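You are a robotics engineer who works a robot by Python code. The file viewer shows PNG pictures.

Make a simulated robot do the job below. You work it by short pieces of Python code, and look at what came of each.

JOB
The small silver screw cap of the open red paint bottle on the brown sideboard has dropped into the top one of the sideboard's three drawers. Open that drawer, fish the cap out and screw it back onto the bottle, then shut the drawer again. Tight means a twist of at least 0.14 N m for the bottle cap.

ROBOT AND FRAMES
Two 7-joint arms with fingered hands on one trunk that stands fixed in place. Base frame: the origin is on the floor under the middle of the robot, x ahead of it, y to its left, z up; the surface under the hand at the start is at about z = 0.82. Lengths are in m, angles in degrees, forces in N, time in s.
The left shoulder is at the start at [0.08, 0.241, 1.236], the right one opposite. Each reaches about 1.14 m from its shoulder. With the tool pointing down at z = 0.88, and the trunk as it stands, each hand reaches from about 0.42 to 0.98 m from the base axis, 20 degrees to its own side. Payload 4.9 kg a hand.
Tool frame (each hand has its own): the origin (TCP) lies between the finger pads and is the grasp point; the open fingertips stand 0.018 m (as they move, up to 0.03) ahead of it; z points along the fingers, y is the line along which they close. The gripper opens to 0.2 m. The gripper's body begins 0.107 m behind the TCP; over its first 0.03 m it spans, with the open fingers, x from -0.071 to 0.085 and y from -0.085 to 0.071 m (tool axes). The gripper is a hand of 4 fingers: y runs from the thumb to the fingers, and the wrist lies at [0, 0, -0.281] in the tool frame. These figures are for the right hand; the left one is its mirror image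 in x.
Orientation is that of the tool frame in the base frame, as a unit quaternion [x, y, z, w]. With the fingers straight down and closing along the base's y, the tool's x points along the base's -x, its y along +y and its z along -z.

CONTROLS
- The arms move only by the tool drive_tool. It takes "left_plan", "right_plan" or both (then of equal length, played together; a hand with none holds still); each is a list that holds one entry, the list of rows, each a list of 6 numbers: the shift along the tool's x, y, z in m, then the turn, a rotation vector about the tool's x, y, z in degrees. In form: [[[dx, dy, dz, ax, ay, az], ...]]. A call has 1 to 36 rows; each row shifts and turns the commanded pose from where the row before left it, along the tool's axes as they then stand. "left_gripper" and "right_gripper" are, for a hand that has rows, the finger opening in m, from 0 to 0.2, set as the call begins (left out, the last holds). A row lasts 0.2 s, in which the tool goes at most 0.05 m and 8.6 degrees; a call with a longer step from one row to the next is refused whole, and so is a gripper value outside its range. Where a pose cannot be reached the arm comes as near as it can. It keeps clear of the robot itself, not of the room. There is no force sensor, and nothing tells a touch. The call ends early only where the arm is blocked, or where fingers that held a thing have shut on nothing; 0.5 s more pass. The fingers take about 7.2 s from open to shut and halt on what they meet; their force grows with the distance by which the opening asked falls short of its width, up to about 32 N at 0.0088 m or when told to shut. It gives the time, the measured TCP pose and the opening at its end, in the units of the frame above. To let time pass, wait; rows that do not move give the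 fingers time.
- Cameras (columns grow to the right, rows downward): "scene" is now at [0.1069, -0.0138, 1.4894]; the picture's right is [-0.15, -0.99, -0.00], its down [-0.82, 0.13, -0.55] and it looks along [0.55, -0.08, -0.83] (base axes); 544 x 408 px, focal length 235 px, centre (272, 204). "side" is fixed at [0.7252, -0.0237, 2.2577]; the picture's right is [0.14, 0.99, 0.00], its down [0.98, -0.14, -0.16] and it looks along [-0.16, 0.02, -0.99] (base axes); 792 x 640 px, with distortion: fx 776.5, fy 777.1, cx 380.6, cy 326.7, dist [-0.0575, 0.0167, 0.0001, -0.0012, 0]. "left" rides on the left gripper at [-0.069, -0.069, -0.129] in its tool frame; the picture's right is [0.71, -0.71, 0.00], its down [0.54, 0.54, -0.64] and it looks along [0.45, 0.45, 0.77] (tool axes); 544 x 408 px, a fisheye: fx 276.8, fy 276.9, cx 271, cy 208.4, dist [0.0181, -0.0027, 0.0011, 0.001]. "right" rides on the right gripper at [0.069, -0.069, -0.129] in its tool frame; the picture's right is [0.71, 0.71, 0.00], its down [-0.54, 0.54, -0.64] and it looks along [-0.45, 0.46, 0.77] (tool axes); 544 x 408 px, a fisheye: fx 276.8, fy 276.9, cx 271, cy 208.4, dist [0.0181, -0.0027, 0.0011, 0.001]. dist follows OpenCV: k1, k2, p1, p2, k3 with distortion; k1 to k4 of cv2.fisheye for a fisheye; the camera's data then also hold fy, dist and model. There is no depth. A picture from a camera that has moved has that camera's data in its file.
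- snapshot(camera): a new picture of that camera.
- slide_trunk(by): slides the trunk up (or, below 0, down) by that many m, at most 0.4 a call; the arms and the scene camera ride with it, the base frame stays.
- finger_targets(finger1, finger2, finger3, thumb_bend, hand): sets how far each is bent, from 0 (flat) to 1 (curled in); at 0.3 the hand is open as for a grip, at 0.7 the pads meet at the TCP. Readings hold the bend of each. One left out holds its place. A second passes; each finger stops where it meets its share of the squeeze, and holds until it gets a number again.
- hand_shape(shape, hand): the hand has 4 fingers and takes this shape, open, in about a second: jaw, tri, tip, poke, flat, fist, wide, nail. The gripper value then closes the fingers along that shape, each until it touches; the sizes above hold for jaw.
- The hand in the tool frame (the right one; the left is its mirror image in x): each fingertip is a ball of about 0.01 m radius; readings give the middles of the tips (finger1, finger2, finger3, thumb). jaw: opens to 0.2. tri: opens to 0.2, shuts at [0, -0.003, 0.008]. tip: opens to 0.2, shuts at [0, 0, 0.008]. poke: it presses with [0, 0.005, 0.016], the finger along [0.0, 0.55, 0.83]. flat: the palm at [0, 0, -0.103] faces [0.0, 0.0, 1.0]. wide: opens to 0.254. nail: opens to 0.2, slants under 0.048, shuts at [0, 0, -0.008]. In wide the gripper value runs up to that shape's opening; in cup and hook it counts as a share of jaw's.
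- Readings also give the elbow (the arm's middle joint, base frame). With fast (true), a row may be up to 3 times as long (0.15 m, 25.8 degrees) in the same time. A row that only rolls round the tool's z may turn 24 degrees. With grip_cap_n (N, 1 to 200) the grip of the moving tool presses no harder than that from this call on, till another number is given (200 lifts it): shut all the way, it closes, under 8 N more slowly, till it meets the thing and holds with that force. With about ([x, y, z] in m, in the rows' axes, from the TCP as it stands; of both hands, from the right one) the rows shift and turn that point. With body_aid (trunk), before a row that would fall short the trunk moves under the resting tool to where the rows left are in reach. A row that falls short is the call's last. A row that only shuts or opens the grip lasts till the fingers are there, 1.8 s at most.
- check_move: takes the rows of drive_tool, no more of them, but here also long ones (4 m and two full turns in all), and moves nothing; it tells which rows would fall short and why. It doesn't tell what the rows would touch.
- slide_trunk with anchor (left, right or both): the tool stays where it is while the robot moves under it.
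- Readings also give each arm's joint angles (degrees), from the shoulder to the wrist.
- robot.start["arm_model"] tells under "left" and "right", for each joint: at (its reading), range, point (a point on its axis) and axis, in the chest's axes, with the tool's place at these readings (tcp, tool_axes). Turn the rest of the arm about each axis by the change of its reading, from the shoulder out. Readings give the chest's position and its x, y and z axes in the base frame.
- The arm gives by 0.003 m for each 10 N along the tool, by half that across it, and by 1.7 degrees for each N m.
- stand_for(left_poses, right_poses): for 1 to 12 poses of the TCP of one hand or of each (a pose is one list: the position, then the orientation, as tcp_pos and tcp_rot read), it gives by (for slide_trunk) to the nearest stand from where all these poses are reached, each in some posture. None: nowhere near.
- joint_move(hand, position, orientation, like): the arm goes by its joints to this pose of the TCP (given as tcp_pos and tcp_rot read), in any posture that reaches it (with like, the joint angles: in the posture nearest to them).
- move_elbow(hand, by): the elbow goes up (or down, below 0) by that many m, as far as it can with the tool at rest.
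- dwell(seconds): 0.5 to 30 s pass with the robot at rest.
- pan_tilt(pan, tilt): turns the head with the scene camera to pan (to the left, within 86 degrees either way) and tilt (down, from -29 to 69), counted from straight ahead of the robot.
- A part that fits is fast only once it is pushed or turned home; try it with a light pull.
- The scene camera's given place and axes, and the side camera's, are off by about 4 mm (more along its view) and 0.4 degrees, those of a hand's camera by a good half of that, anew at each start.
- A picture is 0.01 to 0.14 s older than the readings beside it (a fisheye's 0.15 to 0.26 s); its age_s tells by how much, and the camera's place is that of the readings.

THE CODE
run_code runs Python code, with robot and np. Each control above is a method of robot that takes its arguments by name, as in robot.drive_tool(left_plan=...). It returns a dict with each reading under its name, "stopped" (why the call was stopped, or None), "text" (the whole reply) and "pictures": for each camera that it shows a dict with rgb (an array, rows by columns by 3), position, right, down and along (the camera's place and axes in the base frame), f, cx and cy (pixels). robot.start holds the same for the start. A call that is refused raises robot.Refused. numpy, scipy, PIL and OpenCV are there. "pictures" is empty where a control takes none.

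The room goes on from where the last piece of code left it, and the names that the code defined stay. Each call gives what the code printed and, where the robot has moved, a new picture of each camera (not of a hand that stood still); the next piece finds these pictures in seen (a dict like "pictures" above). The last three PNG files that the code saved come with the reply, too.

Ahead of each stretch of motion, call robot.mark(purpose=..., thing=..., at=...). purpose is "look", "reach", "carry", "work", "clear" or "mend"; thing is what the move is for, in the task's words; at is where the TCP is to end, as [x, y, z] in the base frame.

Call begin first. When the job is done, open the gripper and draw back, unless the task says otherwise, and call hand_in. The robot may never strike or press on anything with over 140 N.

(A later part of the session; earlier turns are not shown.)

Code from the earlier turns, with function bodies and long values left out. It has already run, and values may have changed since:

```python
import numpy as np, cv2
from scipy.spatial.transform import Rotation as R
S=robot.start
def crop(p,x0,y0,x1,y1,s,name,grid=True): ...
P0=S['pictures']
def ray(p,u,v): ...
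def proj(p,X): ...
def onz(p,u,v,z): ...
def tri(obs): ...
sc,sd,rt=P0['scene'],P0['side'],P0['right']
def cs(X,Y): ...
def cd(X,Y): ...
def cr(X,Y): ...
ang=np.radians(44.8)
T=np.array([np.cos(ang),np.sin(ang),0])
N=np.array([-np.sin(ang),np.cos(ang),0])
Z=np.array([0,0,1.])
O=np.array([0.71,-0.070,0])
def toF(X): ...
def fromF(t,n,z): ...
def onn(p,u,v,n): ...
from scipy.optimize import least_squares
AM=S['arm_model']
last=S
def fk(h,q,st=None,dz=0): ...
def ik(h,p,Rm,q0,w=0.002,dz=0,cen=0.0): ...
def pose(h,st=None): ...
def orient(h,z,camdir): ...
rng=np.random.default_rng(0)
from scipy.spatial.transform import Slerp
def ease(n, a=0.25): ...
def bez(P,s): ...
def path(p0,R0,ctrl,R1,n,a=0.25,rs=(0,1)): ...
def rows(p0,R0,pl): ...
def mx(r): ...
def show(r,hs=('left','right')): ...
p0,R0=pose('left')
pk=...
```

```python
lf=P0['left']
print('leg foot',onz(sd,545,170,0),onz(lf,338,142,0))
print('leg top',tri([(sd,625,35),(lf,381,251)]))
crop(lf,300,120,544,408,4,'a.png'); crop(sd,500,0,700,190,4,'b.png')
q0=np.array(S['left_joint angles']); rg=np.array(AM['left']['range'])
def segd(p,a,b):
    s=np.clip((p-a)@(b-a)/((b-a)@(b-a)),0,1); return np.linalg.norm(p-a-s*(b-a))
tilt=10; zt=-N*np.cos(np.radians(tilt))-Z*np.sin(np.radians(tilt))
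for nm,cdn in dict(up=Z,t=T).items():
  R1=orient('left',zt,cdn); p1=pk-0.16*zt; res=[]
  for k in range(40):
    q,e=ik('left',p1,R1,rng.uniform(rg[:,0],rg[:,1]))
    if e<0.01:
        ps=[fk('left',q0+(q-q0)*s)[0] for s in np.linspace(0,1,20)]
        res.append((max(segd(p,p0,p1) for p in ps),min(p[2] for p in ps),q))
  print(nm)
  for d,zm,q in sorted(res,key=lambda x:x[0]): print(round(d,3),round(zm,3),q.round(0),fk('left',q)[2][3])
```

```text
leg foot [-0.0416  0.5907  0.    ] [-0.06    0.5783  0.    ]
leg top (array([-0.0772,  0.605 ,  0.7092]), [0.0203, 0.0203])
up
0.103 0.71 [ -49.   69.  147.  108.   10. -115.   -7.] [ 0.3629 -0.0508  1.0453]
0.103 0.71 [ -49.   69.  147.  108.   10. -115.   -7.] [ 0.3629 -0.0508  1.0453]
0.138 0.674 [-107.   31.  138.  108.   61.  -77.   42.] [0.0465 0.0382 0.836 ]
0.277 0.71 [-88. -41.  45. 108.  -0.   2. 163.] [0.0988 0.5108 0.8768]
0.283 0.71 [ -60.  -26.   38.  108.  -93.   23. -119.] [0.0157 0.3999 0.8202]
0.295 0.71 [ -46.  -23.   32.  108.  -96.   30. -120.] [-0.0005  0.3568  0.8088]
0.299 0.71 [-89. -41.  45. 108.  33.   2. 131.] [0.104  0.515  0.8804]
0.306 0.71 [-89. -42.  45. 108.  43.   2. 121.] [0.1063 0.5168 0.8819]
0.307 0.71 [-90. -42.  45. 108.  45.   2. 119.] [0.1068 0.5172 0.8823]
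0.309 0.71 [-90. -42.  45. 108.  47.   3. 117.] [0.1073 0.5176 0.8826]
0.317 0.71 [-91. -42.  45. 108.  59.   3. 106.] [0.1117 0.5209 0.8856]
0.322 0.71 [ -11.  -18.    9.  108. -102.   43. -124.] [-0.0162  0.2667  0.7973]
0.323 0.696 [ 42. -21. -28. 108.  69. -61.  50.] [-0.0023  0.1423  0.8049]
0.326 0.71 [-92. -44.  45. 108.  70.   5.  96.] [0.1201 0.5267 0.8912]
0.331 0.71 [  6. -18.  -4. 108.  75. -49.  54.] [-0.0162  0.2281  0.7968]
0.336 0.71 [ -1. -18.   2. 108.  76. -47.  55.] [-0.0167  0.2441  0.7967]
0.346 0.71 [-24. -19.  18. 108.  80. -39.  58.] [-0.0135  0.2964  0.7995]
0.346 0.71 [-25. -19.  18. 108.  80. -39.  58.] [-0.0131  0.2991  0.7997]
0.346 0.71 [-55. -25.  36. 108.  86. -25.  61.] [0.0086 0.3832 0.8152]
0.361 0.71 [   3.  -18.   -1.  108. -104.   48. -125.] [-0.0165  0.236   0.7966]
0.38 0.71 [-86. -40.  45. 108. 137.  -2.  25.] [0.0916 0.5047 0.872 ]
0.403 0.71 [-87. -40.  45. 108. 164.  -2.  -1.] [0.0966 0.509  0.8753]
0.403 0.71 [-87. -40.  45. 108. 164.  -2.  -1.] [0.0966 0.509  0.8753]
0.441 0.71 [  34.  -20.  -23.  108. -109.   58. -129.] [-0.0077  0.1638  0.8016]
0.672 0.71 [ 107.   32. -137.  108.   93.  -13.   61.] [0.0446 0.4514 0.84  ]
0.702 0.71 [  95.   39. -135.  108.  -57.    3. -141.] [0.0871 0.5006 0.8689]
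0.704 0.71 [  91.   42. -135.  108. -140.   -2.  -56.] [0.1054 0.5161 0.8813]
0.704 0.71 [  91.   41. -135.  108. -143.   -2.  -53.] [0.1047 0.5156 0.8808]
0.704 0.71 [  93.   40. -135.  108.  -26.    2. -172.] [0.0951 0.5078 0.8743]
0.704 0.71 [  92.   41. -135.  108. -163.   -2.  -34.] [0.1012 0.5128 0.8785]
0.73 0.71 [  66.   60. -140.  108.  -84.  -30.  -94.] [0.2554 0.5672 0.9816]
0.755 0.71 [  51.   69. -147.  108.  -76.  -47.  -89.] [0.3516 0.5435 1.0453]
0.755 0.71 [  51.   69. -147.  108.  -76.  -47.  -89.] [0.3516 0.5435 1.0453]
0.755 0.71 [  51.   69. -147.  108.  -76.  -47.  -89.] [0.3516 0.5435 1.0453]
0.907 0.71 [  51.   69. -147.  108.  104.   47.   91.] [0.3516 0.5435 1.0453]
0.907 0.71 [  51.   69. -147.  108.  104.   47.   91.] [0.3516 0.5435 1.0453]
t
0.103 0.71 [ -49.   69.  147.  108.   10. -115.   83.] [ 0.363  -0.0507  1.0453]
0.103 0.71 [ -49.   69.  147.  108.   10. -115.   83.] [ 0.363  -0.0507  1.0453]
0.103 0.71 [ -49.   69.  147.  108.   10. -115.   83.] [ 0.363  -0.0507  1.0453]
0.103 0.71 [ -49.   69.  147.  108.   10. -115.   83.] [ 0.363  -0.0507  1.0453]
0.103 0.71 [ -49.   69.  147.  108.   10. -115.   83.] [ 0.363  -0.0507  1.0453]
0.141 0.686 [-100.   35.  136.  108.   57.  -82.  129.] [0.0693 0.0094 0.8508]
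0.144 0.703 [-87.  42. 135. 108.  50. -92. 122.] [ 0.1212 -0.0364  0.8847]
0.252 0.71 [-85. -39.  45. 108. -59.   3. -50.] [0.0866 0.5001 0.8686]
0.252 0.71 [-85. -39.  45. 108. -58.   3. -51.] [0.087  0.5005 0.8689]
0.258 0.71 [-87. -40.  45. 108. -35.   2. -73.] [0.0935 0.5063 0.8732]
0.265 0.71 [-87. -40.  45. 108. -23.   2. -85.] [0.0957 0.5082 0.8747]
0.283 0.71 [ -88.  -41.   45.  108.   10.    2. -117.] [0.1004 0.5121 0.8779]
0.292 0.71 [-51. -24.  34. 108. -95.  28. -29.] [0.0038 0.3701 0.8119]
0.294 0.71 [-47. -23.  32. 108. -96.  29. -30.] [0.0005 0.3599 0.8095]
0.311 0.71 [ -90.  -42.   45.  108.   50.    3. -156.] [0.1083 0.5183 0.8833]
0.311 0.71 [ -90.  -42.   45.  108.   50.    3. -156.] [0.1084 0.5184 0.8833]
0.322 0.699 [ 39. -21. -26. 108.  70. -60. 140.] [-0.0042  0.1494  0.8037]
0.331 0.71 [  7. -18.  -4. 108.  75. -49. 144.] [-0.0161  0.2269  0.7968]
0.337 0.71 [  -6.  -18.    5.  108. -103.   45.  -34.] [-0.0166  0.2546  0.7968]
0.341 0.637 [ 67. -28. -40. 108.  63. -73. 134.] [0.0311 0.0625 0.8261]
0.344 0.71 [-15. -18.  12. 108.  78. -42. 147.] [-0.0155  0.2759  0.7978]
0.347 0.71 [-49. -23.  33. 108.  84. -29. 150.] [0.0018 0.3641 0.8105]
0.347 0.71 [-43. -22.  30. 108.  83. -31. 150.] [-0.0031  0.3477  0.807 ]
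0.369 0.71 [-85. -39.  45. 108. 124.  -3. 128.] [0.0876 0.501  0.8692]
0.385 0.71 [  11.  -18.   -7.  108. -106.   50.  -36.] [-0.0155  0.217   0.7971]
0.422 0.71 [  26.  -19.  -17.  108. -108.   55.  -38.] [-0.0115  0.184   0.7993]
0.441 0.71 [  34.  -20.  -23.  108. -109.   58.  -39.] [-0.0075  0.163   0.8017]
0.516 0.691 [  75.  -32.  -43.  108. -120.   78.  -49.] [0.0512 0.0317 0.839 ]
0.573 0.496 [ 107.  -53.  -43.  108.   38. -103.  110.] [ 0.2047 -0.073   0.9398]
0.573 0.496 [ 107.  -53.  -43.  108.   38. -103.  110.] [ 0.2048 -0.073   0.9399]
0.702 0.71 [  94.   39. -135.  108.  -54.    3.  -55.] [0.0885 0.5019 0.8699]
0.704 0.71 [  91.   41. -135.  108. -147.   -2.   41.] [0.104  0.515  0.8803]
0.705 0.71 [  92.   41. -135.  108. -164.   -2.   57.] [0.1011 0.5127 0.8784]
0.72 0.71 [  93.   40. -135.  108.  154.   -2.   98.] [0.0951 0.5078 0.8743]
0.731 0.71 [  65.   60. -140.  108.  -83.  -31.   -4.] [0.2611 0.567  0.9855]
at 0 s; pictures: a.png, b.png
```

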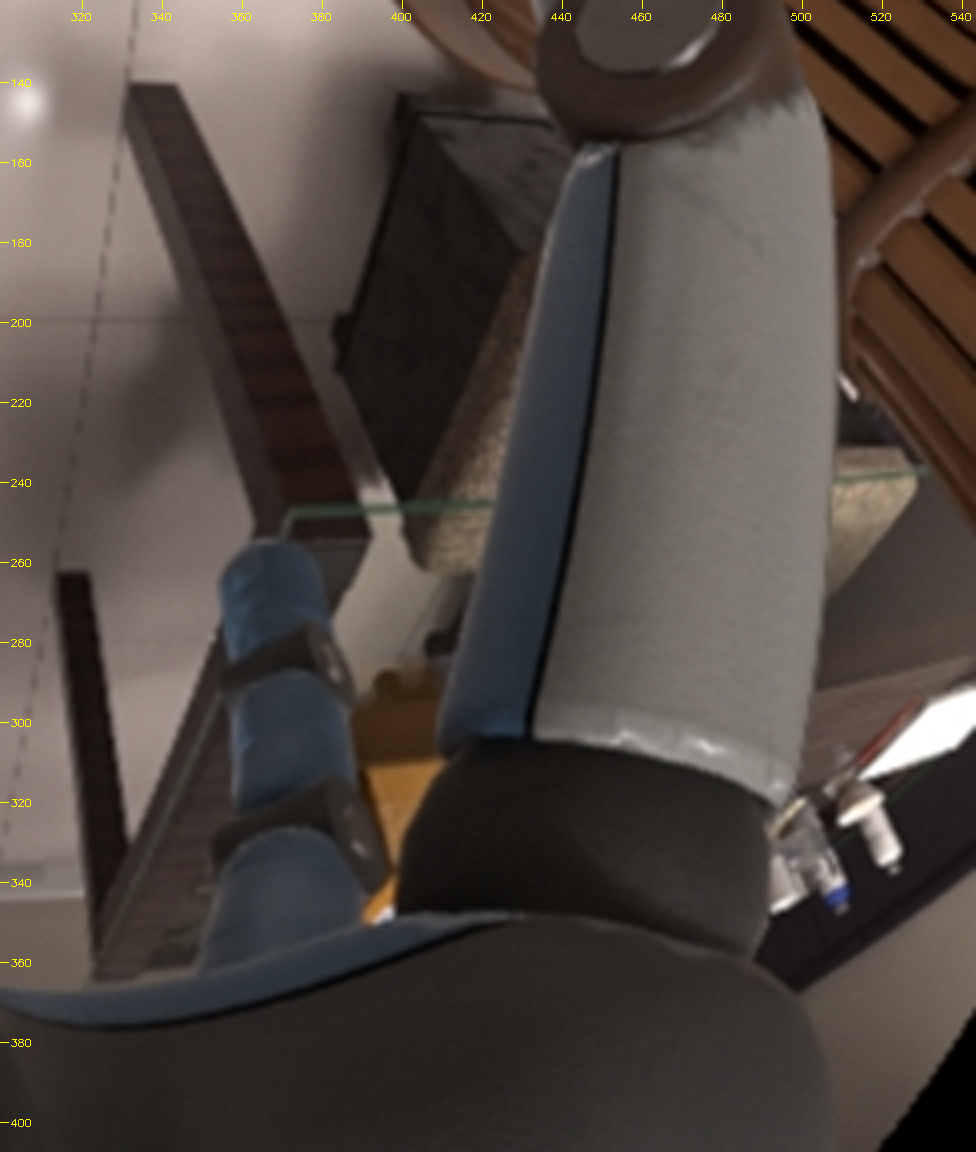

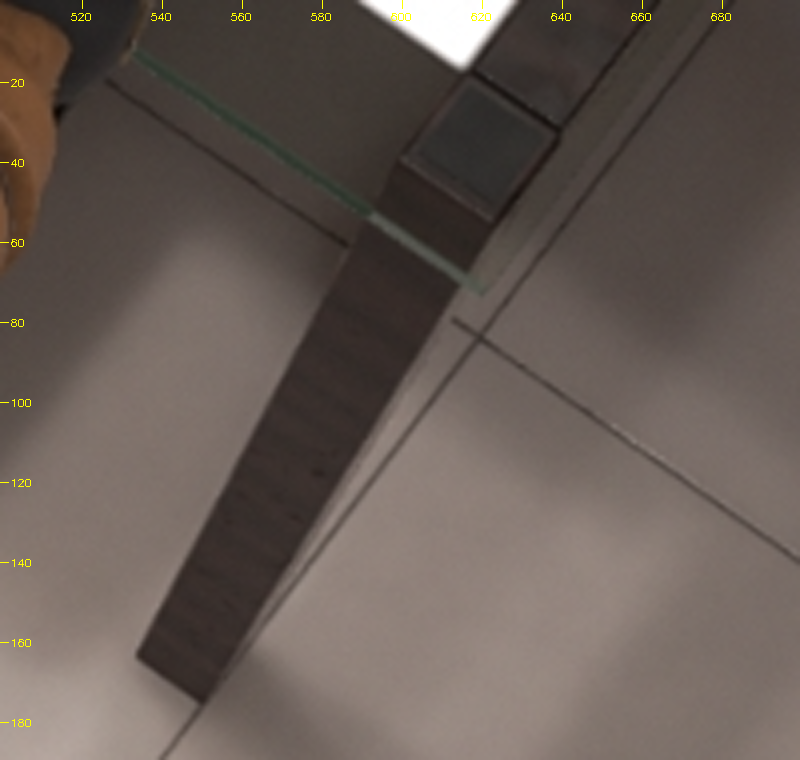

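```python
X=tri([(sd,620,72),(lf,372.5,247)]); print(X,toF(X[0]))
for tilt in (10,25):
 zt=-N*np.cos(np.radians(tilt))-Z*np.sin(np.radians(tilt))
 for (t,n,z) in [(0,0.12,0.70),(0,0.2,0.72),(0.05,0.25,0.78),(0.1,0.25,0.85),(0.15,0.25,0.8)]:
  R1=orient('left',zt,T); p1=fromF(t,n,z)
  for seed in ([-85,-30,50,108,-60,3,-50],[-60,-15,50,108,-95,20,-30],[-85,-20,60,108,10,-20,-100]):
    q,e=ik('left',p1,R1,np.array(seed,float),w=0.01)
    ps=[fk('left',q0+(q-q0)*s)[0] for s in np.linspace(0,1,21)]
    print(tilt,(t,n,z),round(max(segd(p,p0,p1) for p in ps),3),'mid',toF(ps[10]),q.round(0),fk('left',q)[2][3],round(e,3))
print(toF(p0))
```

```text
(array([0.021 , 0.5799, 0.7499]), [0.0023, 0.0023]) [-0.0309  0.9466  0.7499]
10 (0, 0.12, 0.7) 0.238 mid [0.3281 0.2314 1.0339] [-95. -36.  51. 103. -59.   1. -49.] [0.1314 0.4774 0.857 ] 0.0
10 (0, 0.12, 0.7) 0.294 mid [0.4025 0.3422 1.1828] [-64. -20.  42. 103. -97.  23. -27.] [0.0498 0.3658 0.8049] 0.0
10 (0, 0.12, 0.7) 0.263 mid [0.3099 0.138  0.9844] [ -95.  -36.   51.  103.    1.    0. -109.] [0.1346 0.4801 0.8592] 0.0
10 (0, 0.2, 0.72) 0.253 mid [0.3601 0.3007 1.0921] [-80. -41.  42. 112. -60.   5. -50.] [0.0589 0.5139 0.8792] 0.0
10 (0, 0.2, 0.72) 0.271 mid [0.3989 0.39   1.1949] [-58. -31.  37. 112. -90.  22. -29.] [-0.0046  0.424   0.8339] 0.0
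10 (0, 0.2, 0.72) 0.281 mid [0.3442 0.1967 1.0333] [ -84.  -44.   42.  112.    1.    2. -108.] [0.0763 0.5295 0.8911] 0.0
10 (0.05, 0.25, 0.78) 0.215 mid [0.3674 0.3547 1.0875] [-79. -51.  47. 118. -56.   6. -45.] [0.0475 0.5717 0.9331] 0.0
10 (0.05, 0.25, 0.78) 0.231 mid [0.4021 0.4504 1.1968] [-56. -35.  45. 118. -91.  30. -22.] [-0.0244  0.4502  0.8517] 0.0
10 (0.05, 0.25, 0.78) 0.246 mid [0.3559 0.2488 1.0261] [ -84.  -55.   46.  118.    5.    4. -103.] [0.0701 0.5912 0.9542] 0.0
10 (0.1, 0.25, 0.85) 0.173 mid [0.3629 0.3786 1.0573] [-87. -61.  55. 122. -51.   3. -38.] [0.0911 0.6209 0.996 ] 0.0
10 (0.1, 0.25, 0.85) 0.207 mid [0.4009 0.4844 1.1895] [-61. -32.  59. 122. -96.  39. -10.] [0.0056 0.4482 0.8438] 0.0
10 (0.1, 0.25, 0.85) 0.204 mid [0.3594 0.2821 1.0001] [-88. -63.  54. 122.  10.   2. -98.] [0.1019 0.6287 1.0097] 0.0
10 (0.15, 0.25, 0.8) 0.192 mid [0.3889 0.3503 1.0344] [-84. -51.  60. 111. -54.  16. -41.] [0.078  0.579  0.9396] 0.0
10 (0.15, 0.25, 0.8) 0.219 mid [0.4275 0.4292 1.124 ] [-66. -29.  66. 111. -87.  41. -23.] [0.0322 0.4423 0.8367] 0.0
10 (0.15, 0.25, 0.8) 0.205 mid [0.3547 0.2334 0.9654] [-92. -62.  55. 111.   7.  10. -95.] [0.124  0.6221 1.0018] 0.0
25 (0, 0.12, 0.7) 0.209 mid [0.2671 0.156  0.9324] [-107.  -45.   55.  111.    7.  -21. -103.] [0.1999 0.5186 0.9035] 0.001
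25 (0, 0.12, 0.7) 0.331 mid [0.3865 0.3931 1.2878] [ -57.  -15.   40.  111. -134.   42.    6.] [0.0539 0.3286 0.7956] 0.0
25 (0, 0.12, 0.7) 0.214 mid [0.2711 0.1522 0.9323] [-105.  -43.   56.  111.   12.  -21. -111.] [0.1866 0.5107 0.8926] 0.0
25 (0, 0.2, 0.72) 0.294 mid [0.3661 0.4308 1.2803] [ -57.  -27.   39.  120. -130.   39.    9.] [0.0042 0.4047 0.8239] 0.0
25 (0, 0.2, 0.72) 0.297 mid [0.3737 0.4444 1.298 ] [ -51.  -25.   36.  120. -129.   42.    5.] [-0.0037  0.382   0.8171] 0.0
25 (0, 0.2, 0.72) 0.239 mid [0.309  0.2083 0.9842] [ -94.  -50.   47.  120.   11.  -19. -109.] [0.1305 0.5638 0.9273] 0.0
25 (0.05, 0.25, 0.78) 0.246 mid [0.3668 0.4657 1.2474] [ -62.  -34.   52.  126. -122.   43.   11.] [0.0011 0.4591 0.8506] 0.0
25 (0.05, 0.25, 0.78) 0.252 mid [0.3785 0.4846 1.2732] [ -54.  -29.   48.  126. -121.   49.    5.] [-0.0089  0.4141  0.8305] 0.0
25 (0.05, 0.25, 0.78) 0.214 mid [0.3272 0.2572 0.9824] [ -92.  -63.   50.  126.   17.  -16. -105.] [0.1271 0.625  1.0074] 0.0
25 (0.1, 0.25, 0.85) 0.213 mid [0.3674 0.4703 1.2019] [ -74.  -37.   69.  128. -118.   48.   17.] [0.0479 0.4974 0.8679] 0.0
25 (0.1, 0.25, 0.85) 0.227 mid [0.3847 0.4888 1.2311] [ -65.  -25.   68.  128. -119.   60.   10.] [0.0412 0.4159 0.8234] 0.0
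25 (0.1, 0.25, 0.85) 0.194 mid [0.3395 0.2724 0.9452] [ -92.  -66.   61.  128.   45.  -19. -126.] [0.1283 0.64   1.0351] 0.0
25 (0.15, 0.25, 0.8) 0.198 mid [0.3778 0.4191 1.129 ] [ -82.  -45.   69.  117. -108.   36.   11.] [0.0764 0.5486 0.9081] 0.0
25 (0.15, 0.25, 0.8) 0.214 mid [0.3998 0.4368 1.1513] [ -75.  -31.   73.  117. -111.   51.    3.] [0.0587 0.4642 0.8461] 0.0
25 (0.15, 0.25, 0.8) 0.193 mid [0.3163 0.1925 0.9075] [ -94.  -66.   60.  117.   65.  -12. -147.] [0.1458 0.6372 1.0344] 0.001
[0.2501 0.4949 1.1068]
at 0 s; pictures: none, as the robot has not moved
```

```python
tilt=10; zt=-N*np.cos(np.radians(tilt))-Z*np.sin(np.radians(tilt))
R1=orient('left',zt,T); p1=fromF(0.1,0.25,0.85)
q,e=ik('left',p1,R1,np.array([-78,-48,58,122,-80,20,-20.]),w=0.01)
ps=[fk('left',q0+(q-q0)*s)[0] for s in np.linspace(0,1,21)]
print(q.round(0),max(segd(p,p0,p1) for p in ps),min(toF(p)[1] for p in ps))
L=lambda a:[float(x) for x in a]
robot.mark(purpose='reach',thing='knob of the top drawer',at=L(pk))
try:
    last=robot.joint_move(hand='left',position=L(p1),orientation=L(R.from_matrix(R1).as_quat()),like=L(q)); show(last)
except robot.Refused as ex: print('refused',ex)
```

```text
[-79. -51.  58. 122. -86.  15.  -9.] 0.17884977106022656 0.2103857144734525
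refused it found no way there; nothing moved
at 0 s; pictures: scene, side
```

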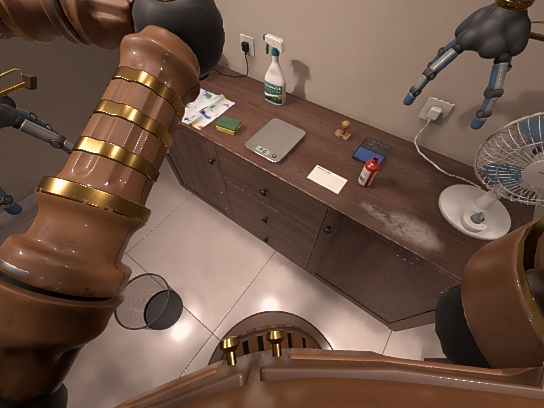

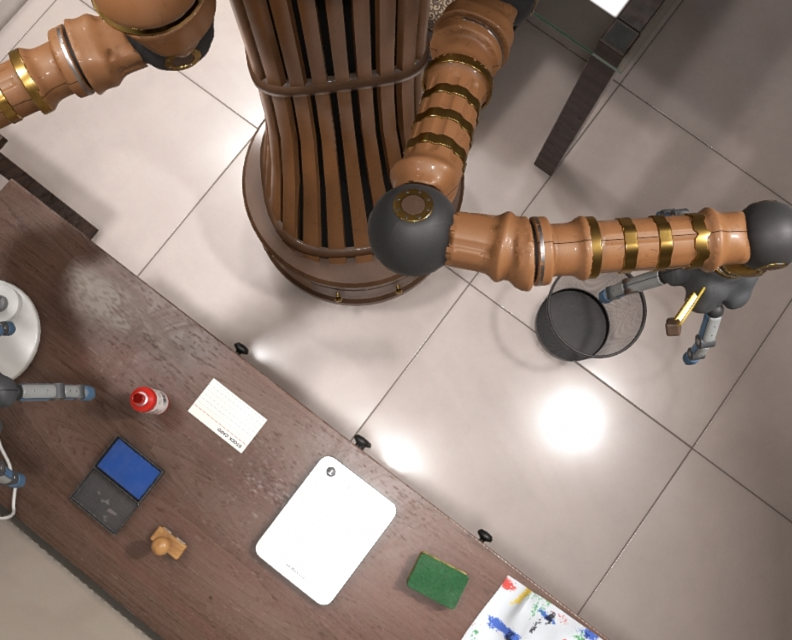

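```python
for s in np.linspace(0,1,11):
    t_,r_,pts=fk('left',q0+(q-q0)*s); print(round(s,1),t_,'elbow',pts[3],'wrist',pts[5],'z',r_[:,2])
res=[]
for k in range(250):
    tl=rng.uniform(0,25); z_=-N*np.cos(np.radians(tl))-Z*np.sin(np.radians(tl)); Rk=orient('left',z_,T)
    f=(rng.uniform(0,0.2),rng.uniform(0.15,0.3),rng.uniform(0.7,0.95)); pp=fromF(*f)
    qq,e=ik('left',pp,Rk,np.array([rng.uniform(-70,40),rng.uniform(-40,0),rng.uniform(-20,60),120,-90,45,-20.]),w=0.01)
    if e>0.02: continue
    F=[fk('left',q0+(qq-q0)*s) for s in np.linspace(0,1,15)]
    res.append((max(segd(a[0],p0,pp) for a in F),min(np.hypot(*a[2][3][:2]) for a in F),tl,f,qq))
for r_ in sorted(res,key=lambda x:x[0])[:25]: print(np.round(r_[:3],3),np.round(r_[3],2),r_[4].round(0))
```

```text
0.0 [0.5345 0.4599 1.1068] elbow [0.4655 0.0515 1.3645] wrist [0.5337 0.46   1.3875] z [ 0.0027 -0.0006 -1.    ]
0.1 [0.5342 0.5033 1.065 ] elbow [0.4637 0.009  1.2456] wrist [0.569  0.4024 1.3246] z [-0.1242  0.3593 -0.925 ]
0.2 [0.5442 0.5415 1.0574] elbow [ 0.433  -0.0133  1.126 ] wrist [0.5872 0.3489 1.257 ] z [-0.1533  0.686  -0.7113]
0.3 [0.5715 0.56   1.0748] elbow [ 0.3793 -0.0096  1.0142] wrist [0.5893 0.3034 1.1874] z [-0.0637  0.9138 -0.4012]
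0.4 [0.6143 0.5473 1.1019] elbow [0.3108 0.0226 0.9185] wrist [0.5774 0.2696 1.1186] z [ 0.1313  0.9896 -0.0594]
0.5 [0.6634 0.4996 1.1215] elbow [0.2368 0.0828 0.8457] wrist [0.5544 0.2499 1.0537] z [0.388  0.8895 0.2416]
0.6 [0.7047 0.4225 1.1188] elbow [0.1665 0.1669 0.8011] wrist [0.524  0.2462 0.996 ] z [0.6436 0.6281 0.4374]
0.7 [0.7247 0.3311 1.0854] elbow [0.1081 0.268  0.788 ] wrist [0.4904 0.2587 0.9488] z [0.8347 0.258  0.4865]
0.8 [0.7142 0.2464 1.0218] elbow [0.0674 0.3766 0.8074] wrist [0.4576 0.2862 0.9152] z [ 0.9141 -0.1419  0.3799]
0.9 [0.672  0.19   0.9377] elbow [0.0476 0.4822 0.8578] wrist [0.4298 0.3261 0.8978] z [ 0.863  -0.4849  0.1423]
1.0 [0.6048 0.1779 0.85  ] elbow [0.0486 0.5742 0.9358] wrist [0.41   0.374  0.8988] z [ 0.6939 -0.6988 -0.1736]
[0.169 0.238 8.922] [0.19 0.28 0.92] [-75. -38.  79. 119. -85.  42.  -8.]
[ 0.194  0.22  23.501] [0.17 0.22 0.81] [ -85.  -35.   78.  114. -109.   45.    6.]
[0.203 0.249 8.633] [0.18 0.29 0.84] [-65. -30.  72. 113. -84.  48. -21.]
[ 0.208  0.236 11.684] [0.15 0.22 0.86] [ -69.  -19.   75.  116. -103.   53.   -9.]
[ 0.213  0.237 12.289] [0.17 0.25 0.79] [-72. -31.  70. 108. -87.  41. -22.]
[0.228 0.264 0.417] [0.03 0.23 0.85] [-47. -30.  40. 123. -86.  33. -28.]
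[0.229 0.272 5.625] [0.12 0.28 0.89] [-43. -20.  57. 123. -94.  56. -16.]
[ 0.229  0.255 13.241] [0.13 0.27 0.77] [-59. -29.  59. 112. -91.  44. -22.]
[0.231 0.272 7.671] [0.11 0.27 0.81] [-44. -23.  51. 116. -91.  50. -25.]
[ 0.24   0.275 10.83 ] [0.03 0.3  0.84] [-36. -34.  38. 130. -98.  44. -16.]
[0.242 0.265 0.693] [0.04 0.22 0.83] [-46. -27.  40. 119. -85.  35. -31.]
[ 0.243  0.273 22.696] [0.   0.3  0.74] [ -36.  -35.   31.  126. -114.   44.  -10.]
[0.243 0.262 8.1  ] [0.06 0.22 0.8 ] [-49. -27.  44. 118. -96.  38. -20.]
[ 0.244  0.267 23.827] [0.03 0.27 0.81] [ -45.  -29.   43.  132. -121.   53.    5.]
[0.248 0.275 6.129] [0.01 0.24 0.84] [-34. -29.  31. 127. -99.  40. -19.]
[ 0.248  0.259 17.645] [0.07 0.22 0.9 ] [ -52.  -16.   58.  132. -119.   64.    6.]
[0.249 0.262 5.084] [0.09 0.19 0.88] [ -49.  -15.   52.  120. -104.   50.  -12.]
[ 0.254  0.267 17.034] [0.08 0.22 0.87] [ -45.  -16.   52.  128. -117.   62.    0.]
[0.258 0.267 9.909] [0.08 0.23 0.76] [-46. -24.  44. 112. -94.  42. -27.]
[ 0.262  0.272 10.99 ] [0.07 0.25 0.73] [-40. -24.  40. 110. -92.  45. -32.]
[0.262 0.254 3.766] [0.02 0.21 0.76] [-54. -29.  39. 112. -77.  27. -41.]
[ 0.266  0.269 17.625] [0.11 0.26 0.71] [ -45.  -22.   49.  108. -100.   50.  -24.]
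[0.266 0.279 6.165] [0.12 0.25 0.77] [-32. -16.  44. 108. -91.  56. -33.]
[0.266 0.274 1.571] [0.04 0.25 0.75] [-31. -26.  30. 110. -77.  42. -47.]
[ 0.267  0.275 23.548] [0.02 0.27 0.71] [ -29.  -27.   29.  119. -115.   49.  -14.]
at 0 s; pictures: none, as the robot has not moved
```

```python
res=[]
for k in range(500):
    tl=rng.uniform(0,35); z_=-N*np.cos(np.radians(tl))-Z*np.sin(np.radians(tl)); cn=rng.choice([0,1,2]); Rk=orient('left',z_,[T,Z,-T][cn])
    f=(rng.uniform(0.05,0.3),rng.uniform(0.15,0.35),rng.uniform(0.8,1.1)); pp=fromF(*f)
    qq,e=ik('left',pp,Rk,np.array([rng.uniform(-70,20),rng.uniform(-20,30),rng.uniform(10,90),120,75,-60,160.-90*cn]),w=0.01)
    if e>0.02: continue
    F=[fk('left',q0+(qq-q0)*s) for s in np.linspace(0,1,15)]
    rot=sum(np.degrees(R.from_matrix(a[1].T@b[1]).magnitude()) for a,b in zip(F,F[1:]))
    res.append((max(segd(a[0],p0,pp) for a in F),min(np.hypot(*a[2][3][:2]) for a in F),rot,tl,cn,f,qq,F[-1][2][3]))
for r_ in sorted(res,key=lambda x:x[0]+x[2]/1000)[:40]: print(np.round(r_[:5],3),np.round(r_[5],2),r_[6].round(0),r_[7].round(2))
```

```text
[ 0.162  0.405 97.046 23.501  1.   ] [0.29 0.21 0.98] [ -18.   36.   56.  108.   39. -111.   74.] [0.36 0.19 0.89]
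[  0.121   0.201 139.08    0.414   0.   ] [0.16 0.23 0.81] [-71.  20. 113. 104.  71. -90. 141.] [0.16 0.12 0.81]
[ 0.165  0.347 94.904 24.117  1.   ] [0.26 0.18 0.9 ] [ -27.   29.   61.  106.   40. -101.   71.] [0.3  0.17 0.85]
[  0.129   0.223 131.177  31.207   0.   ] [0.1  0.2  0.91] [ -63.   22.   84.  130.   34. -105.  172.] [0.19 0.11 0.82]
[  0.13    0.252 131.654  33.616   0.   ] [0.11 0.18 0.93] [ -55.   27.   74.  129.   27. -110.  172.] [0.23 0.09 0.84]
[  0.131   0.19  132.564  25.628   0.   ] [0.08 0.18 0.91] [-75.  21.  94. 132.  38. -99. 172.] [0.16 0.1  0.82]
[  0.162   0.275 103.569  31.379   1.   ] [0.1  0.26 0.97] [ -40.   14.   63.  138.   45. -112.   95.] [0.2  0.19 0.81]
[  0.136   0.241 132.629  30.195   0.   ] [0.12 0.26 0.92] [ -56.   19.   85.  133.   41. -111.  172.] [0.2  0.14 0.81]
[ 0.173  0.298 97.049 34.558  1.   ] [0.17 0.29 0.9 ] [ -28.   14.   59.  126.   45. -110.   83.] [0.21 0.21 0.81]
[ 0.174  0.381 96.382 28.32   1.   ] [0.27 0.21 0.94] [ -19.   31.   53.  109.   38. -109.   76.] [0.33 0.19 0.87]
[ 0.178  0.372 93.119 32.191  1.   ] [0.27 0.17 0.91] [ -22.   31.   52.  105.   32. -104.   75.] [0.33 0.18 0.87]
[  0.136   0.231 137.692  27.014   0.   ] [0.14 0.24 0.87] [-64.   9.  88. 125.  49. -94. 172.] [0.15 0.19 0.79]
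[  0.139   0.234 140.558  25.456   0.   ] [0.15 0.25 0.86] [-64.   6.  88. 124.  53. -92. 172.] [0.14 0.22 0.79]
[  0.168   0.279 112.148  30.759   2.   ] [0.2  0.24 0.82] [-38.  13.  67. 114.  45. -97. -15.] [0.2 0.2 0.8]
[  0.16    0.216 121.981  14.339   2.   ] [0.28 0.28 0.83] [-88. -33.  95.  99.  96. -52. -20.] [0.11 0.49 0.86]
[  0.181   0.282 101.638  14.673   1.   ] [0.23 0.28 0.82] [-36.  10.  74. 107.  65. -92.  64.] [0.17 0.22 0.8 ]
[  0.144   0.243 141.592  20.087   0.   ] [0.1  0.18 0.99] [ -58.   29.   82.  132.   39. -106.  172.] [0.23 0.08 0.85]
[  0.186   0.343 100.279  23.573   1.   ] [0.25 0.35 0.9 ] [ -13.   19.   60.  115.   56. -112.   73.] [0.25 0.24 0.82]
[ 0.189  0.366 99.646 20.76   1.   ] [0.3  0.31 0.87] [ -10.   23.   58.  103.   53. -107.   65.] [0.28 0.24 0.83]
[  0.169   0.305 119.267  34.665   1.   ] [0.08 0.25 0.99] [ -23.   15.   41.  140.   43. -114.  103.] [0.22 0.21 0.81]
[  0.187   0.289 104.731  18.545   1.   ] [0.21 0.28 0.87] [-31.  11.  67. 115.  61. -96.  73.] [0.18 0.22 0.8 ]
[ 0.193  0.361 99.545 34.624  1.   ] [0.25 0.33 0.9 ] [  -7.   20.   47.  117.   46. -115.   77.] [0.26 0.25 0.83]
[  0.149   0.334 144.308  25.031   0.   ] [0.18 0.22 1.  ] [ -34.   32.   65.  126.   38. -115.  172.] [0.31 0.13 0.86]
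[  0.175   0.317 118.864  28.892   1.   ] [0.08 0.21 1.04] [ -28.   22.   44.  139.   41. -114.  103.] [0.26 0.17 0.83]
[  0.176   0.298 118.129  23.923   2.   ] [0.17 0.2  0.95] [ -34.   20.   60.  124.   46. -103.   -5.] [0.24 0.17 0.82]
[  0.165   0.279 130.819  30.876   2.   ] [0.06 0.29 0.96] [ -33.   -0.   53.  145.   53. -102.   13.] [0.12 0.26 0.79]
[  0.154   0.28  142.766  26.573   0.   ] [0.16 0.26 0.93] [ -41.   19.   74.  128.   47. -110.  172.] [0.22 0.17 0.82]
[  0.182   0.423 114.746  12.16    1.   ] [0.28 0.28 1.07] [ -10.   35.   55.  116.   57. -114.   85.] [0.36 0.23 0.88]
[  0.183   0.322 114.118  34.096   2.   ] [0.22 0.18 0.86] [ -28.   22.   54.  110.   35. -101.  -13.] [0.27 0.18 0.83]
[  0.19    0.355 106.501   6.971   1.   ] [0.3  0.35 0.87] [ -12.   21.   66.   99.   68. -106.   61.] [0.26 0.24 0.82]
[  0.194   0.212 103.355  24.316   1.   ] [0.17 0.29 0.96] [-87. -28. 102. 129.  72. -73. 105.] [0.11 0.46 0.84]
[ 0.2    0.345 97.03  22.208  1.   ] [0.29 0.35 0.8 ] [ -10.   17.   59.  100.   55. -104.   59.] [0.24 0.25 0.82]
[  0.151   0.318 147.725  20.791   0.   ] [0.17 0.16 1.01] [ -40.   33.   66.  123.   37. -108.  172.] [0.3  0.1  0.87]
[  0.141   0.237 157.838  18.62    0.   ] [0.2  0.3  0.85] [-70. -20.  88. 116.  78. -68. 172.] [0.07 0.4  0.81]
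[  0.174   0.3   126.275  33.28    2.   ] [0.09 0.22 0.99] [ -29.   17.   44.  138.   39. -112.   11.] [0.23 0.19 0.82]
[  0.196   0.335 104.792  19.181   1.   ] [0.27 0.25 0.87] [-19.  20.  57. 105.  55. -98.  68.] [0.25 0.22 0.82]
[  0.185   0.294 115.981  24.217   1.   ] [0.13 0.23 0.99] [ -30.   15.   54.  133.   50. -104.   94.] [0.21 0.2  0.81]
[  0.152   0.284 150.154   8.654   0.   ] [0.09 0.16 1.1 ] [ -56.   42.   81.  136.   39. -111.  172.] [0.28 0.01 0.91]
[  0.163   0.318 138.982  28.122   2.   ] [0.06 0.28 1.04] [ -16.   14.   38.  146.   53. -114.   19.] [0.22 0.23 0.81]
[  0.189   0.308 113.443   8.793   1.   ] [0.2  0.31 0.99] [ -28.   18.   72.  124.   68. -105.   82.] [0.23 0.21 0.81]
at 0 s; pictures: none, as the robot has not moved
```

```python
tl=20; z_=-N*np.cos(np.radians(tl))-Z*np.sin(np.radians(tl)); R1=orient('left',z_,Z); p1=fromF(0.19,0.22,0.92)
q,e=ik('left',p1,R1,np.array([-35,20,66,120,50,-100,80.]),w=0.01)
F=[fk('left',q0+(q-q0)*s) for s in np.linspace(0,1,15)]
print(q.round(0),max(segd(a[0],p0,p1) for a in F),min(np.hypot(*a[2][3][:2]) for a in F),[toF(a[0]).round(2) for a in F[::2]])
try:
    last=robot.joint_move(hand='left',position=L(p1),orientation=L(R.from_matrix(R1).as_quat()),like=L(q)); show(last)
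except robot.Refused as ex: print('refused',ex)
```

```text
[-37.  17.  67. 119.  52. -98.  79.] 0.17351654454167492 0.28613405249787516 [array([0.25, 0.5 , 1.11]), array([0.31, 0.44, 1.07]), array([0.36, 0.39, 1.04]), array([0.39, 0.34, 1.01]), array([0.38, 0.28, 0.99]), array([0.34, 0.24, 0.97]), array([0.28, 0.22, 0.94]), array([0.19, 0.22, 0.92])]
refused it found no way there; nothing moved
at 0 s; pictures: scene, side
```

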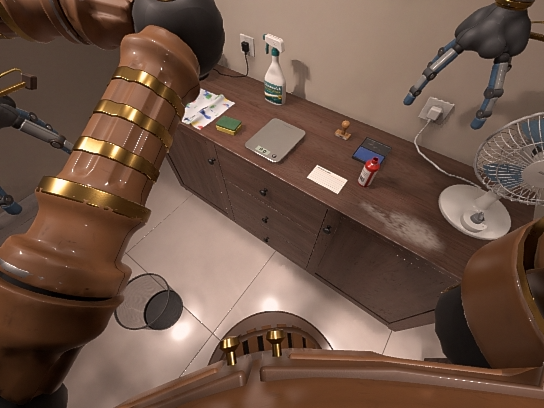

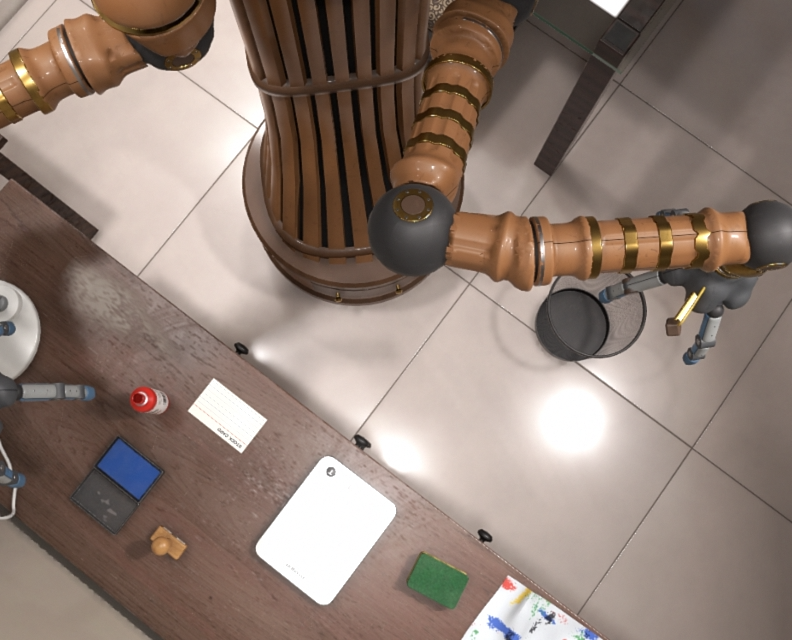

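```python
tilt=10; zt=-N*np.cos(np.radians(tilt))-Z*np.sin(np.radians(tilt))
R1=orient('left',zt,Z); p1=pk-0.09*zt
pl=path(p0,R0,[p1-0.15*zt,p1],R1,20)
base=rows(p0,R0,pl+[(pk,R1)])
for sg in (1,-1):
    c=robot.check_move(left_plan=[base+[[0,0,0,0,0,sg*20]]*15]); print(sg,c['text'])
c=robot.check_move(left_plan=[rows(p0,R0,pl+[(pk+N*d,R1) for d in np.arange(0,0.6,0.05)])]); print(c['text'])
zb=np.array([0.2,-0.98,-0.45]); Rb=orient('left',zb,[1,0,0]); pb=np.array([0.583,-0.42,0.87])
c=robot.check_move(left_plan=[rows(p0,R0,pl+[(pk,R1),(pk+0.3*N,R1),(pk+0.3*N+0.25*Z,R1),(pb,Rb)])]); print(c['text'])
```

```text
1 left hand would fall short: row 33, 34, 35, 36 (row 33: joint 1, 7 at its end (1 is at the shoulder); short by 0.002 m and 15.0 degrees; another posture of the arm reaches the last pose; with body_aid the robot looks for a place from which the rows are in reach)
left fingertips at the last pose, as now bent (base frame): [[0.78, 0.012, 0.653], [0.675, -0.073, 0.576], [0.636, -0.144, 0.709], [0.741, -0.059, 0.786]]
-1 left hand would fall short: row 31, 32, 33, 34, 35, 36 (row 31: joint 3, 7 at its end (1 is at the shoulder); short by 0.001 m and 16.0 degrees; another posture of the arm reaches the last pose; with body_aid the robot looks for a place from which the rows are in reach)
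left fingertips at the last pose, as now bent (base frame): [[0.7, -0.099, 0.786], [0.787, 0.005, 0.709], [0.715, -0.033, 0.576], [0.629, -0.137, 0.653]]
left hand would fall short: row 27, 28, 29, 30, 31, 32 (row 27: joint 3, 6 at its end (1 is at the shoulder); short by 0.007 m and 0.0 degrees; another posture of the arm reaches the last pose; with body_aid the robot looks for a place from which the rows are in reach)
left fingertips at the last pose, as now bent (base frame): [[0.385, 0.369, 0.757], [0.366, 0.388, 0.604], [0.256, 0.278, 0.604], [0.275, 0.26, 0.757]]
left hand would fall short: row 22 (row 22: joint 3, 6 at its end (1 is at the shoulder); short by 0.008 m and 0.0 degrees; another posture of the arm reaches the last pose; with body_aid the robot looks for a place from which the rows are in reach)
left fingertips at the last pose, as now bent (base frame): [[0.661, -0.381, 0.803], [0.508, -0.407, 0.791], [0.508, -0.472, 0.932], [0.661, -0.446, 0.944]]
at 0 s; pictures: scene, side
```

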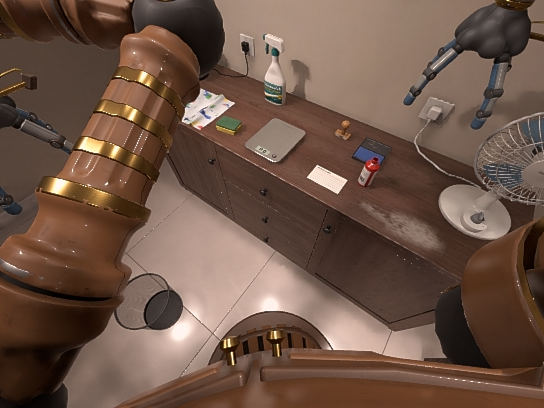

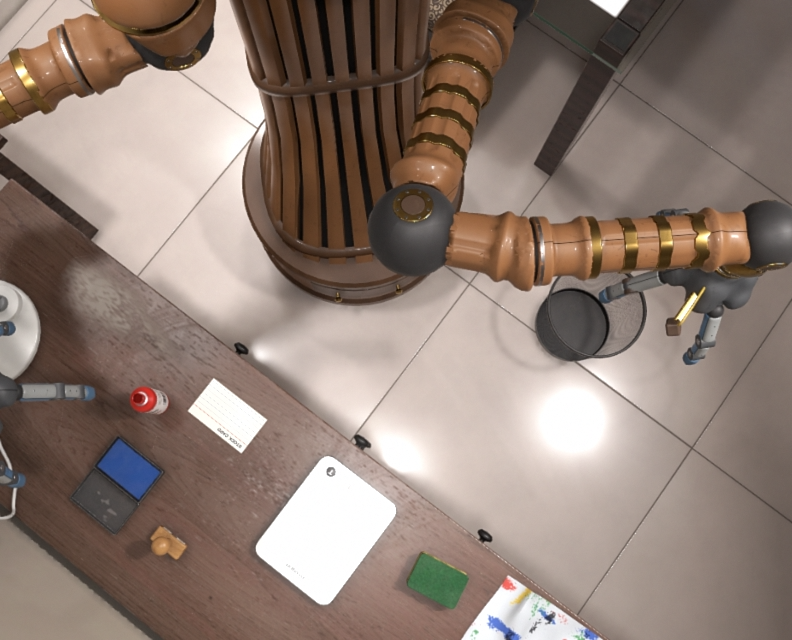

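```python
res=[]
for k in range(700):
    tl=rng.uniform(8,40); z_=-N*np.cos(np.radians(tl))-Z*np.sin(np.radians(tl)); Rk=orient('left',z_,Z)
    f=(rng.uniform(0.0,0.3),rng.uniform(0.17,0.33),rng.uniform(0.78,1.05)); pp=fromF(*f)
    qq,e=ik('left',pp,Rk,np.array([rng.uniform(-70,0),rng.uniform(0,35),rng.uniform(40,100),120,50,-90,80.]),w=0.01)
    if e>0.02 or qq[5]<-108 or qq[1]>36 or qq[3]>140: continue
    ss=np.linspace(0,1,15); F=[fk('left',q0+(qq-q0)*s) for s in ss]
    dv=max(segd(a[0],p0,pp) for a in F); ds=max(np.linalg.norm(a[0]-(p0+(pp-p0)*s)) for a,s in zip(F,ss))
    el=min(np.hypot(*a[2][3][:2]) for a in F)
    if el<0.25 or min(toF(a[0])[1] for a in F)<0.14: continue
    res.append((dv,ds,el,tl,f,qq,pp,Rk))
res.sort(key=lambda x:x[1])
for r_ in res[:12]:
    print(np.round(r_[:4],3),np.round(r_[4],2),r_[5].round(0))
    try:
        last=robot.joint_move(hand='left',position=L(r_[6]),orientation=L(R.from_matrix(r_[7]).as_quat()),like=L(r_[5])); show(last); break
    except robot.Refused as ex: print('refused',ex)
```

```text
[ 0.124  0.131  0.289 38.426] [0.21 0.24 0.8 ] [ -41.   25.   76.  112.   28. -106.   65.]
t 6.6 stopped None
left [0.6924 0.2477 0.8032] F [0.2114 0.2378 0.8032] z [ 0.5521 -0.557  -0.6204] w 0.1999 jaw bend [0.3, 0.3, 0.3, 0.3]
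  tips [[-0.11, 0.0001, 0.0084], [0.0, 0.1103, 0.0084], [0.1097, -0.0002, 0.0078], [0.0, -0.1104, 0.0085]]
  q [-41.1, 23.5, 75.0, 112.5, 29.3, -105.8, 66.5] elbow [0.2504, 0.147, 0.8262]
right [ 0.5846 -0.543   1.1485] F [-0.4223 -0.2473  1.1485] z [-0.002  0.002 -1.   ] w 0.1999 jaw bend [0.3, 0.3, 0.3, 0.3]
  tips [[0.1083, -0.0008, 0.0081], [-0.0006, 0.1086, 0.0079], [-0.1095, 0.0011, 0.0076], [-0.0004, -0.11, 0.0079]]
  q [75.5, 90.0, -64.2, 100.1, 94.8, -115.3, -64.4] elbow [0.2289, -0.6677, 1.2514]
chest [0.0047, -0.0019, 1.235]
at 7 s; pictures: scene, left, side
```

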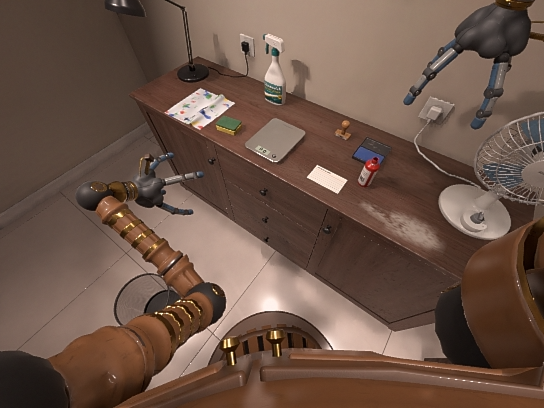

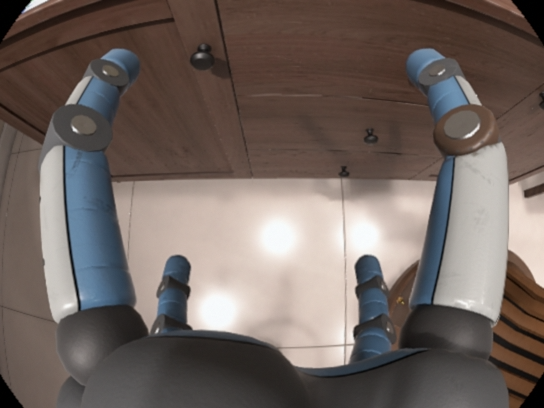

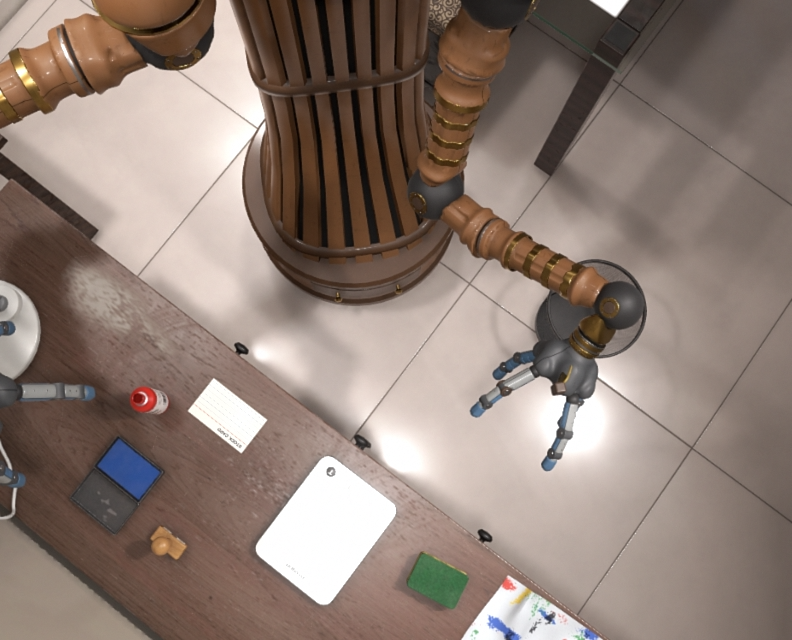

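```python
P1=dict(seen)
p0,R0=pose('left')
tilt=5; zt=-N*np.cos(np.radians(tilt))-Z*np.sin(np.radians(tilt))
R1=orient('left',zt,Z); p1=pk-0.06*zt
pl=path(p0,R0,[p1-0.10*zt,p1],R1,24)
print(mx(rows(p0,R0,pl)))
c=robot.check_move(left_plan=[rows(p0,R0,pl+[(pk+N*d,R1) for d in np.arange(0,0.45,0.05)])]); print(c['text'])
q=np.array(last['left_joint angles'])
for i,(p,Rm) in enumerate(pl+[(pk+N*d,R1) for d in np.arange(0,0.42,0.02)]):
    q,e=ik('left',p,Rm,q,w=0.02,cen=0.005)
    if i%3==2: print(q.round(0),round(e,4),fk('left',q)[2][3])
X=tri([(P1['left'],202,60.5),(sd,485.5,535.5)]); print(X,toF(X[0]))
crop(P1['left'],170,20,250,90,10,'a.png')
```

```text
(np.float64(0.0171), np.float64(1.85))
every row is in reach
left fingertips at the last pose, as now bent (base frame): [[0.487, 0.268, 0.76], [0.478, 0.278, 0.605], [0.367, 0.169, 0.605], [0.377, 0.159, 0.759]]
[ -44.   20.   76.  113.   33. -102.   69.] 0.0 [0.2258 0.1548 0.8195]
[-59.  12.  85. 114.  41. -93.  73.] 0.0002 [0.1653 0.178  0.7989]
[-59. -12.  64. 114.  57. -64.  85.] 0.0001 [0.0744 0.323  0.7936]
[-56. -17.  52. 112.  62. -49.  83.] 0.0001 [0.0458 0.3508 0.8009]
[-55. -19.  44. 108.  69. -37.  76.] 0.0001 [0.0372 0.3543 0.8025]
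[-56. -17.  39. 102.  80. -29.  62.] 0.0001 [0.0462 0.3374 0.7977]
[-54. -12.  37.  96.  92. -28.  48.] 0.0001 [0.0638 0.3068 0.7911]
[-53. -10.  37.  93.  95. -28.  44.] 0.0 [0.0717 0.2938 0.7892]
[-52.  -7.  36.  90.  94. -29.  43.] 0.0 [0.085  0.2749 0.7874]
[-50. -15.  33.  96. 100. -28.  40.] 0.0 [0.0447 0.3194 0.7943]
[-46. -22.  31. 100. 106. -30.  37.] 0.0 [0.0028 0.3522 0.8067]
[-41. -28.  29. 104. 111. -33.  33.] 0.0 [-0.0402  0.3725  0.8226]
[-36. -33.  28. 106. 115. -37.  29.] 0.0 [-0.082   0.3825  0.8406]
[-31. -38.  28. 107. 118. -43.  27.] 0.0 [-0.12    0.385   0.8593]
[-27. -42.  30. 107. 121. -50.  24.] 0.0 [-0.1526  0.3823  0.8774]
(array([0.9192, 0.1577, 0.6748]), [0.0028, 0.0028]) [0.3089 0.0141 0.6748]
at 7 s; pictures: scene, side, a.png
```

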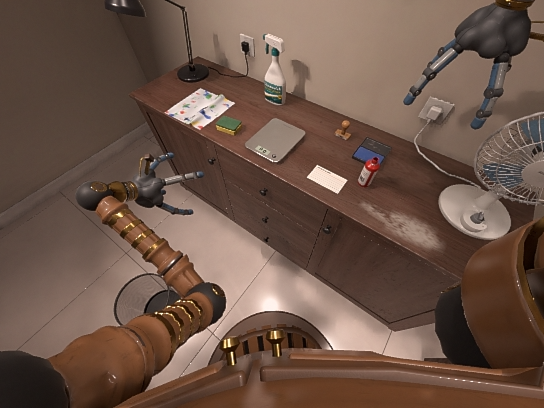

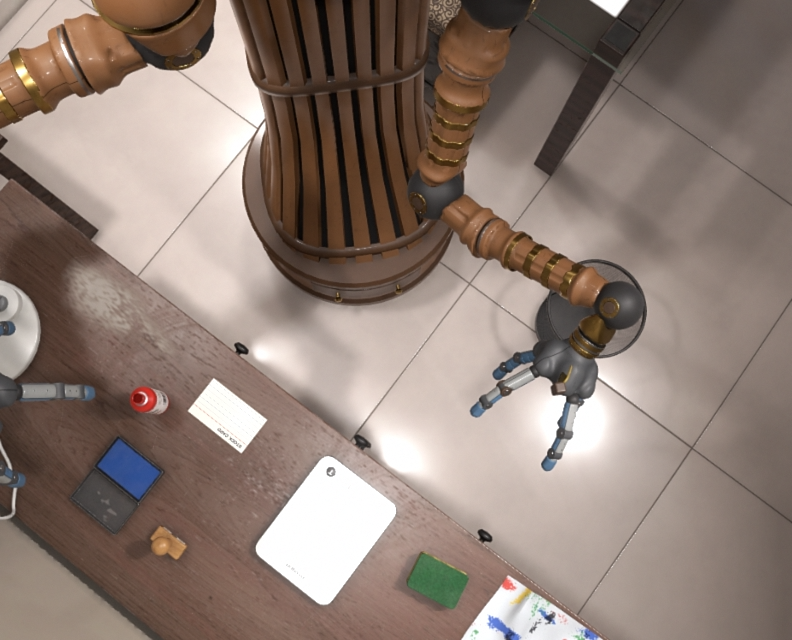

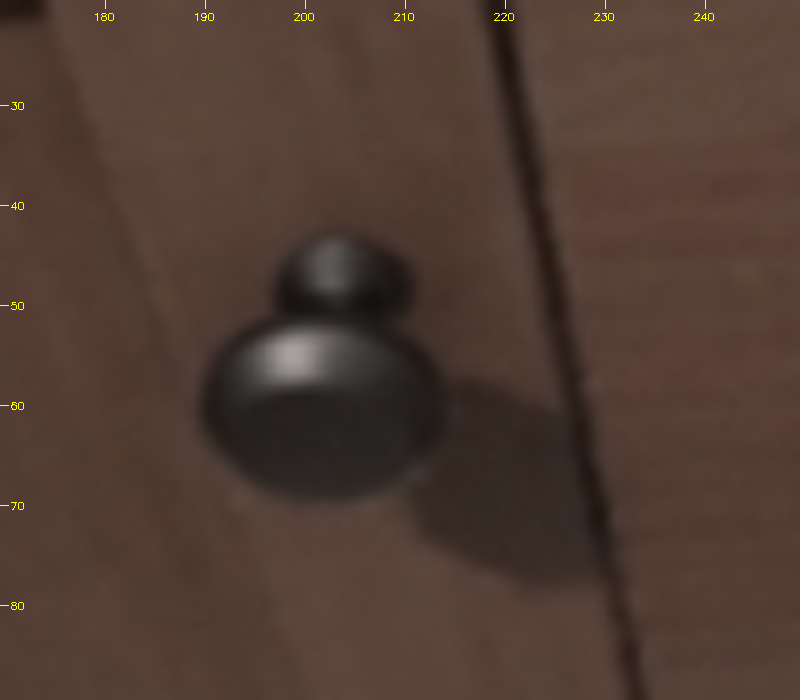

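```python
cmd={}
def go(h,pl,grip=None,frm=None,**kw):
    global last
    a,b=frm or cmd.get(h) or pose(h)
    args={h+'_plan':[rows(a,b,pl)]}
    if grip is not None: args[h+'_gripper']=grip
    last=robot.drive_tool(**args,**kw); cmd[h]=pl[-1]
    if last['stopped']: print(last['text']); cmd[h]=None
    show(last,(h,)); p,Rm=pose(h); print('  err',p-pl[-1][0],np.degrees(R.from_matrix(Rm@pl[-1][1].T).as_rotvec()))
robot.mark(purpose='reach',thing='knob of the top drawer',at=L(pk))
go('left',pl,0.055)
```

```text
t 11.7 stopped None
left [ 0.66   -0.0184  0.6884] F [0.0009 0.0718 0.6884] z [ 0.7003 -0.7083 -0.0886] w 0.0543 jaw bend [0.59, 0.59, 0.59, 0.59]
  tips [[-0.0372, 0.0003, 0.0076], [-0.0004, 0.0374, 0.0084], [0.0368, -0.0002, 0.0075], [-0.0006, -0.0369, 0.0074]]
  q [-86.5, 37.8, 124.1, 93.7, 56.4, -78.2, 28.3] elbow [0.1294, -0.0117, 0.8683]
chest [0.0036, -0.0032, 1.2351]
  err [-0.0001 -0.      0.0012] [ 0.3731 -0.2588 -0.1676]
at 12 s; pictures: scene, left, side
```

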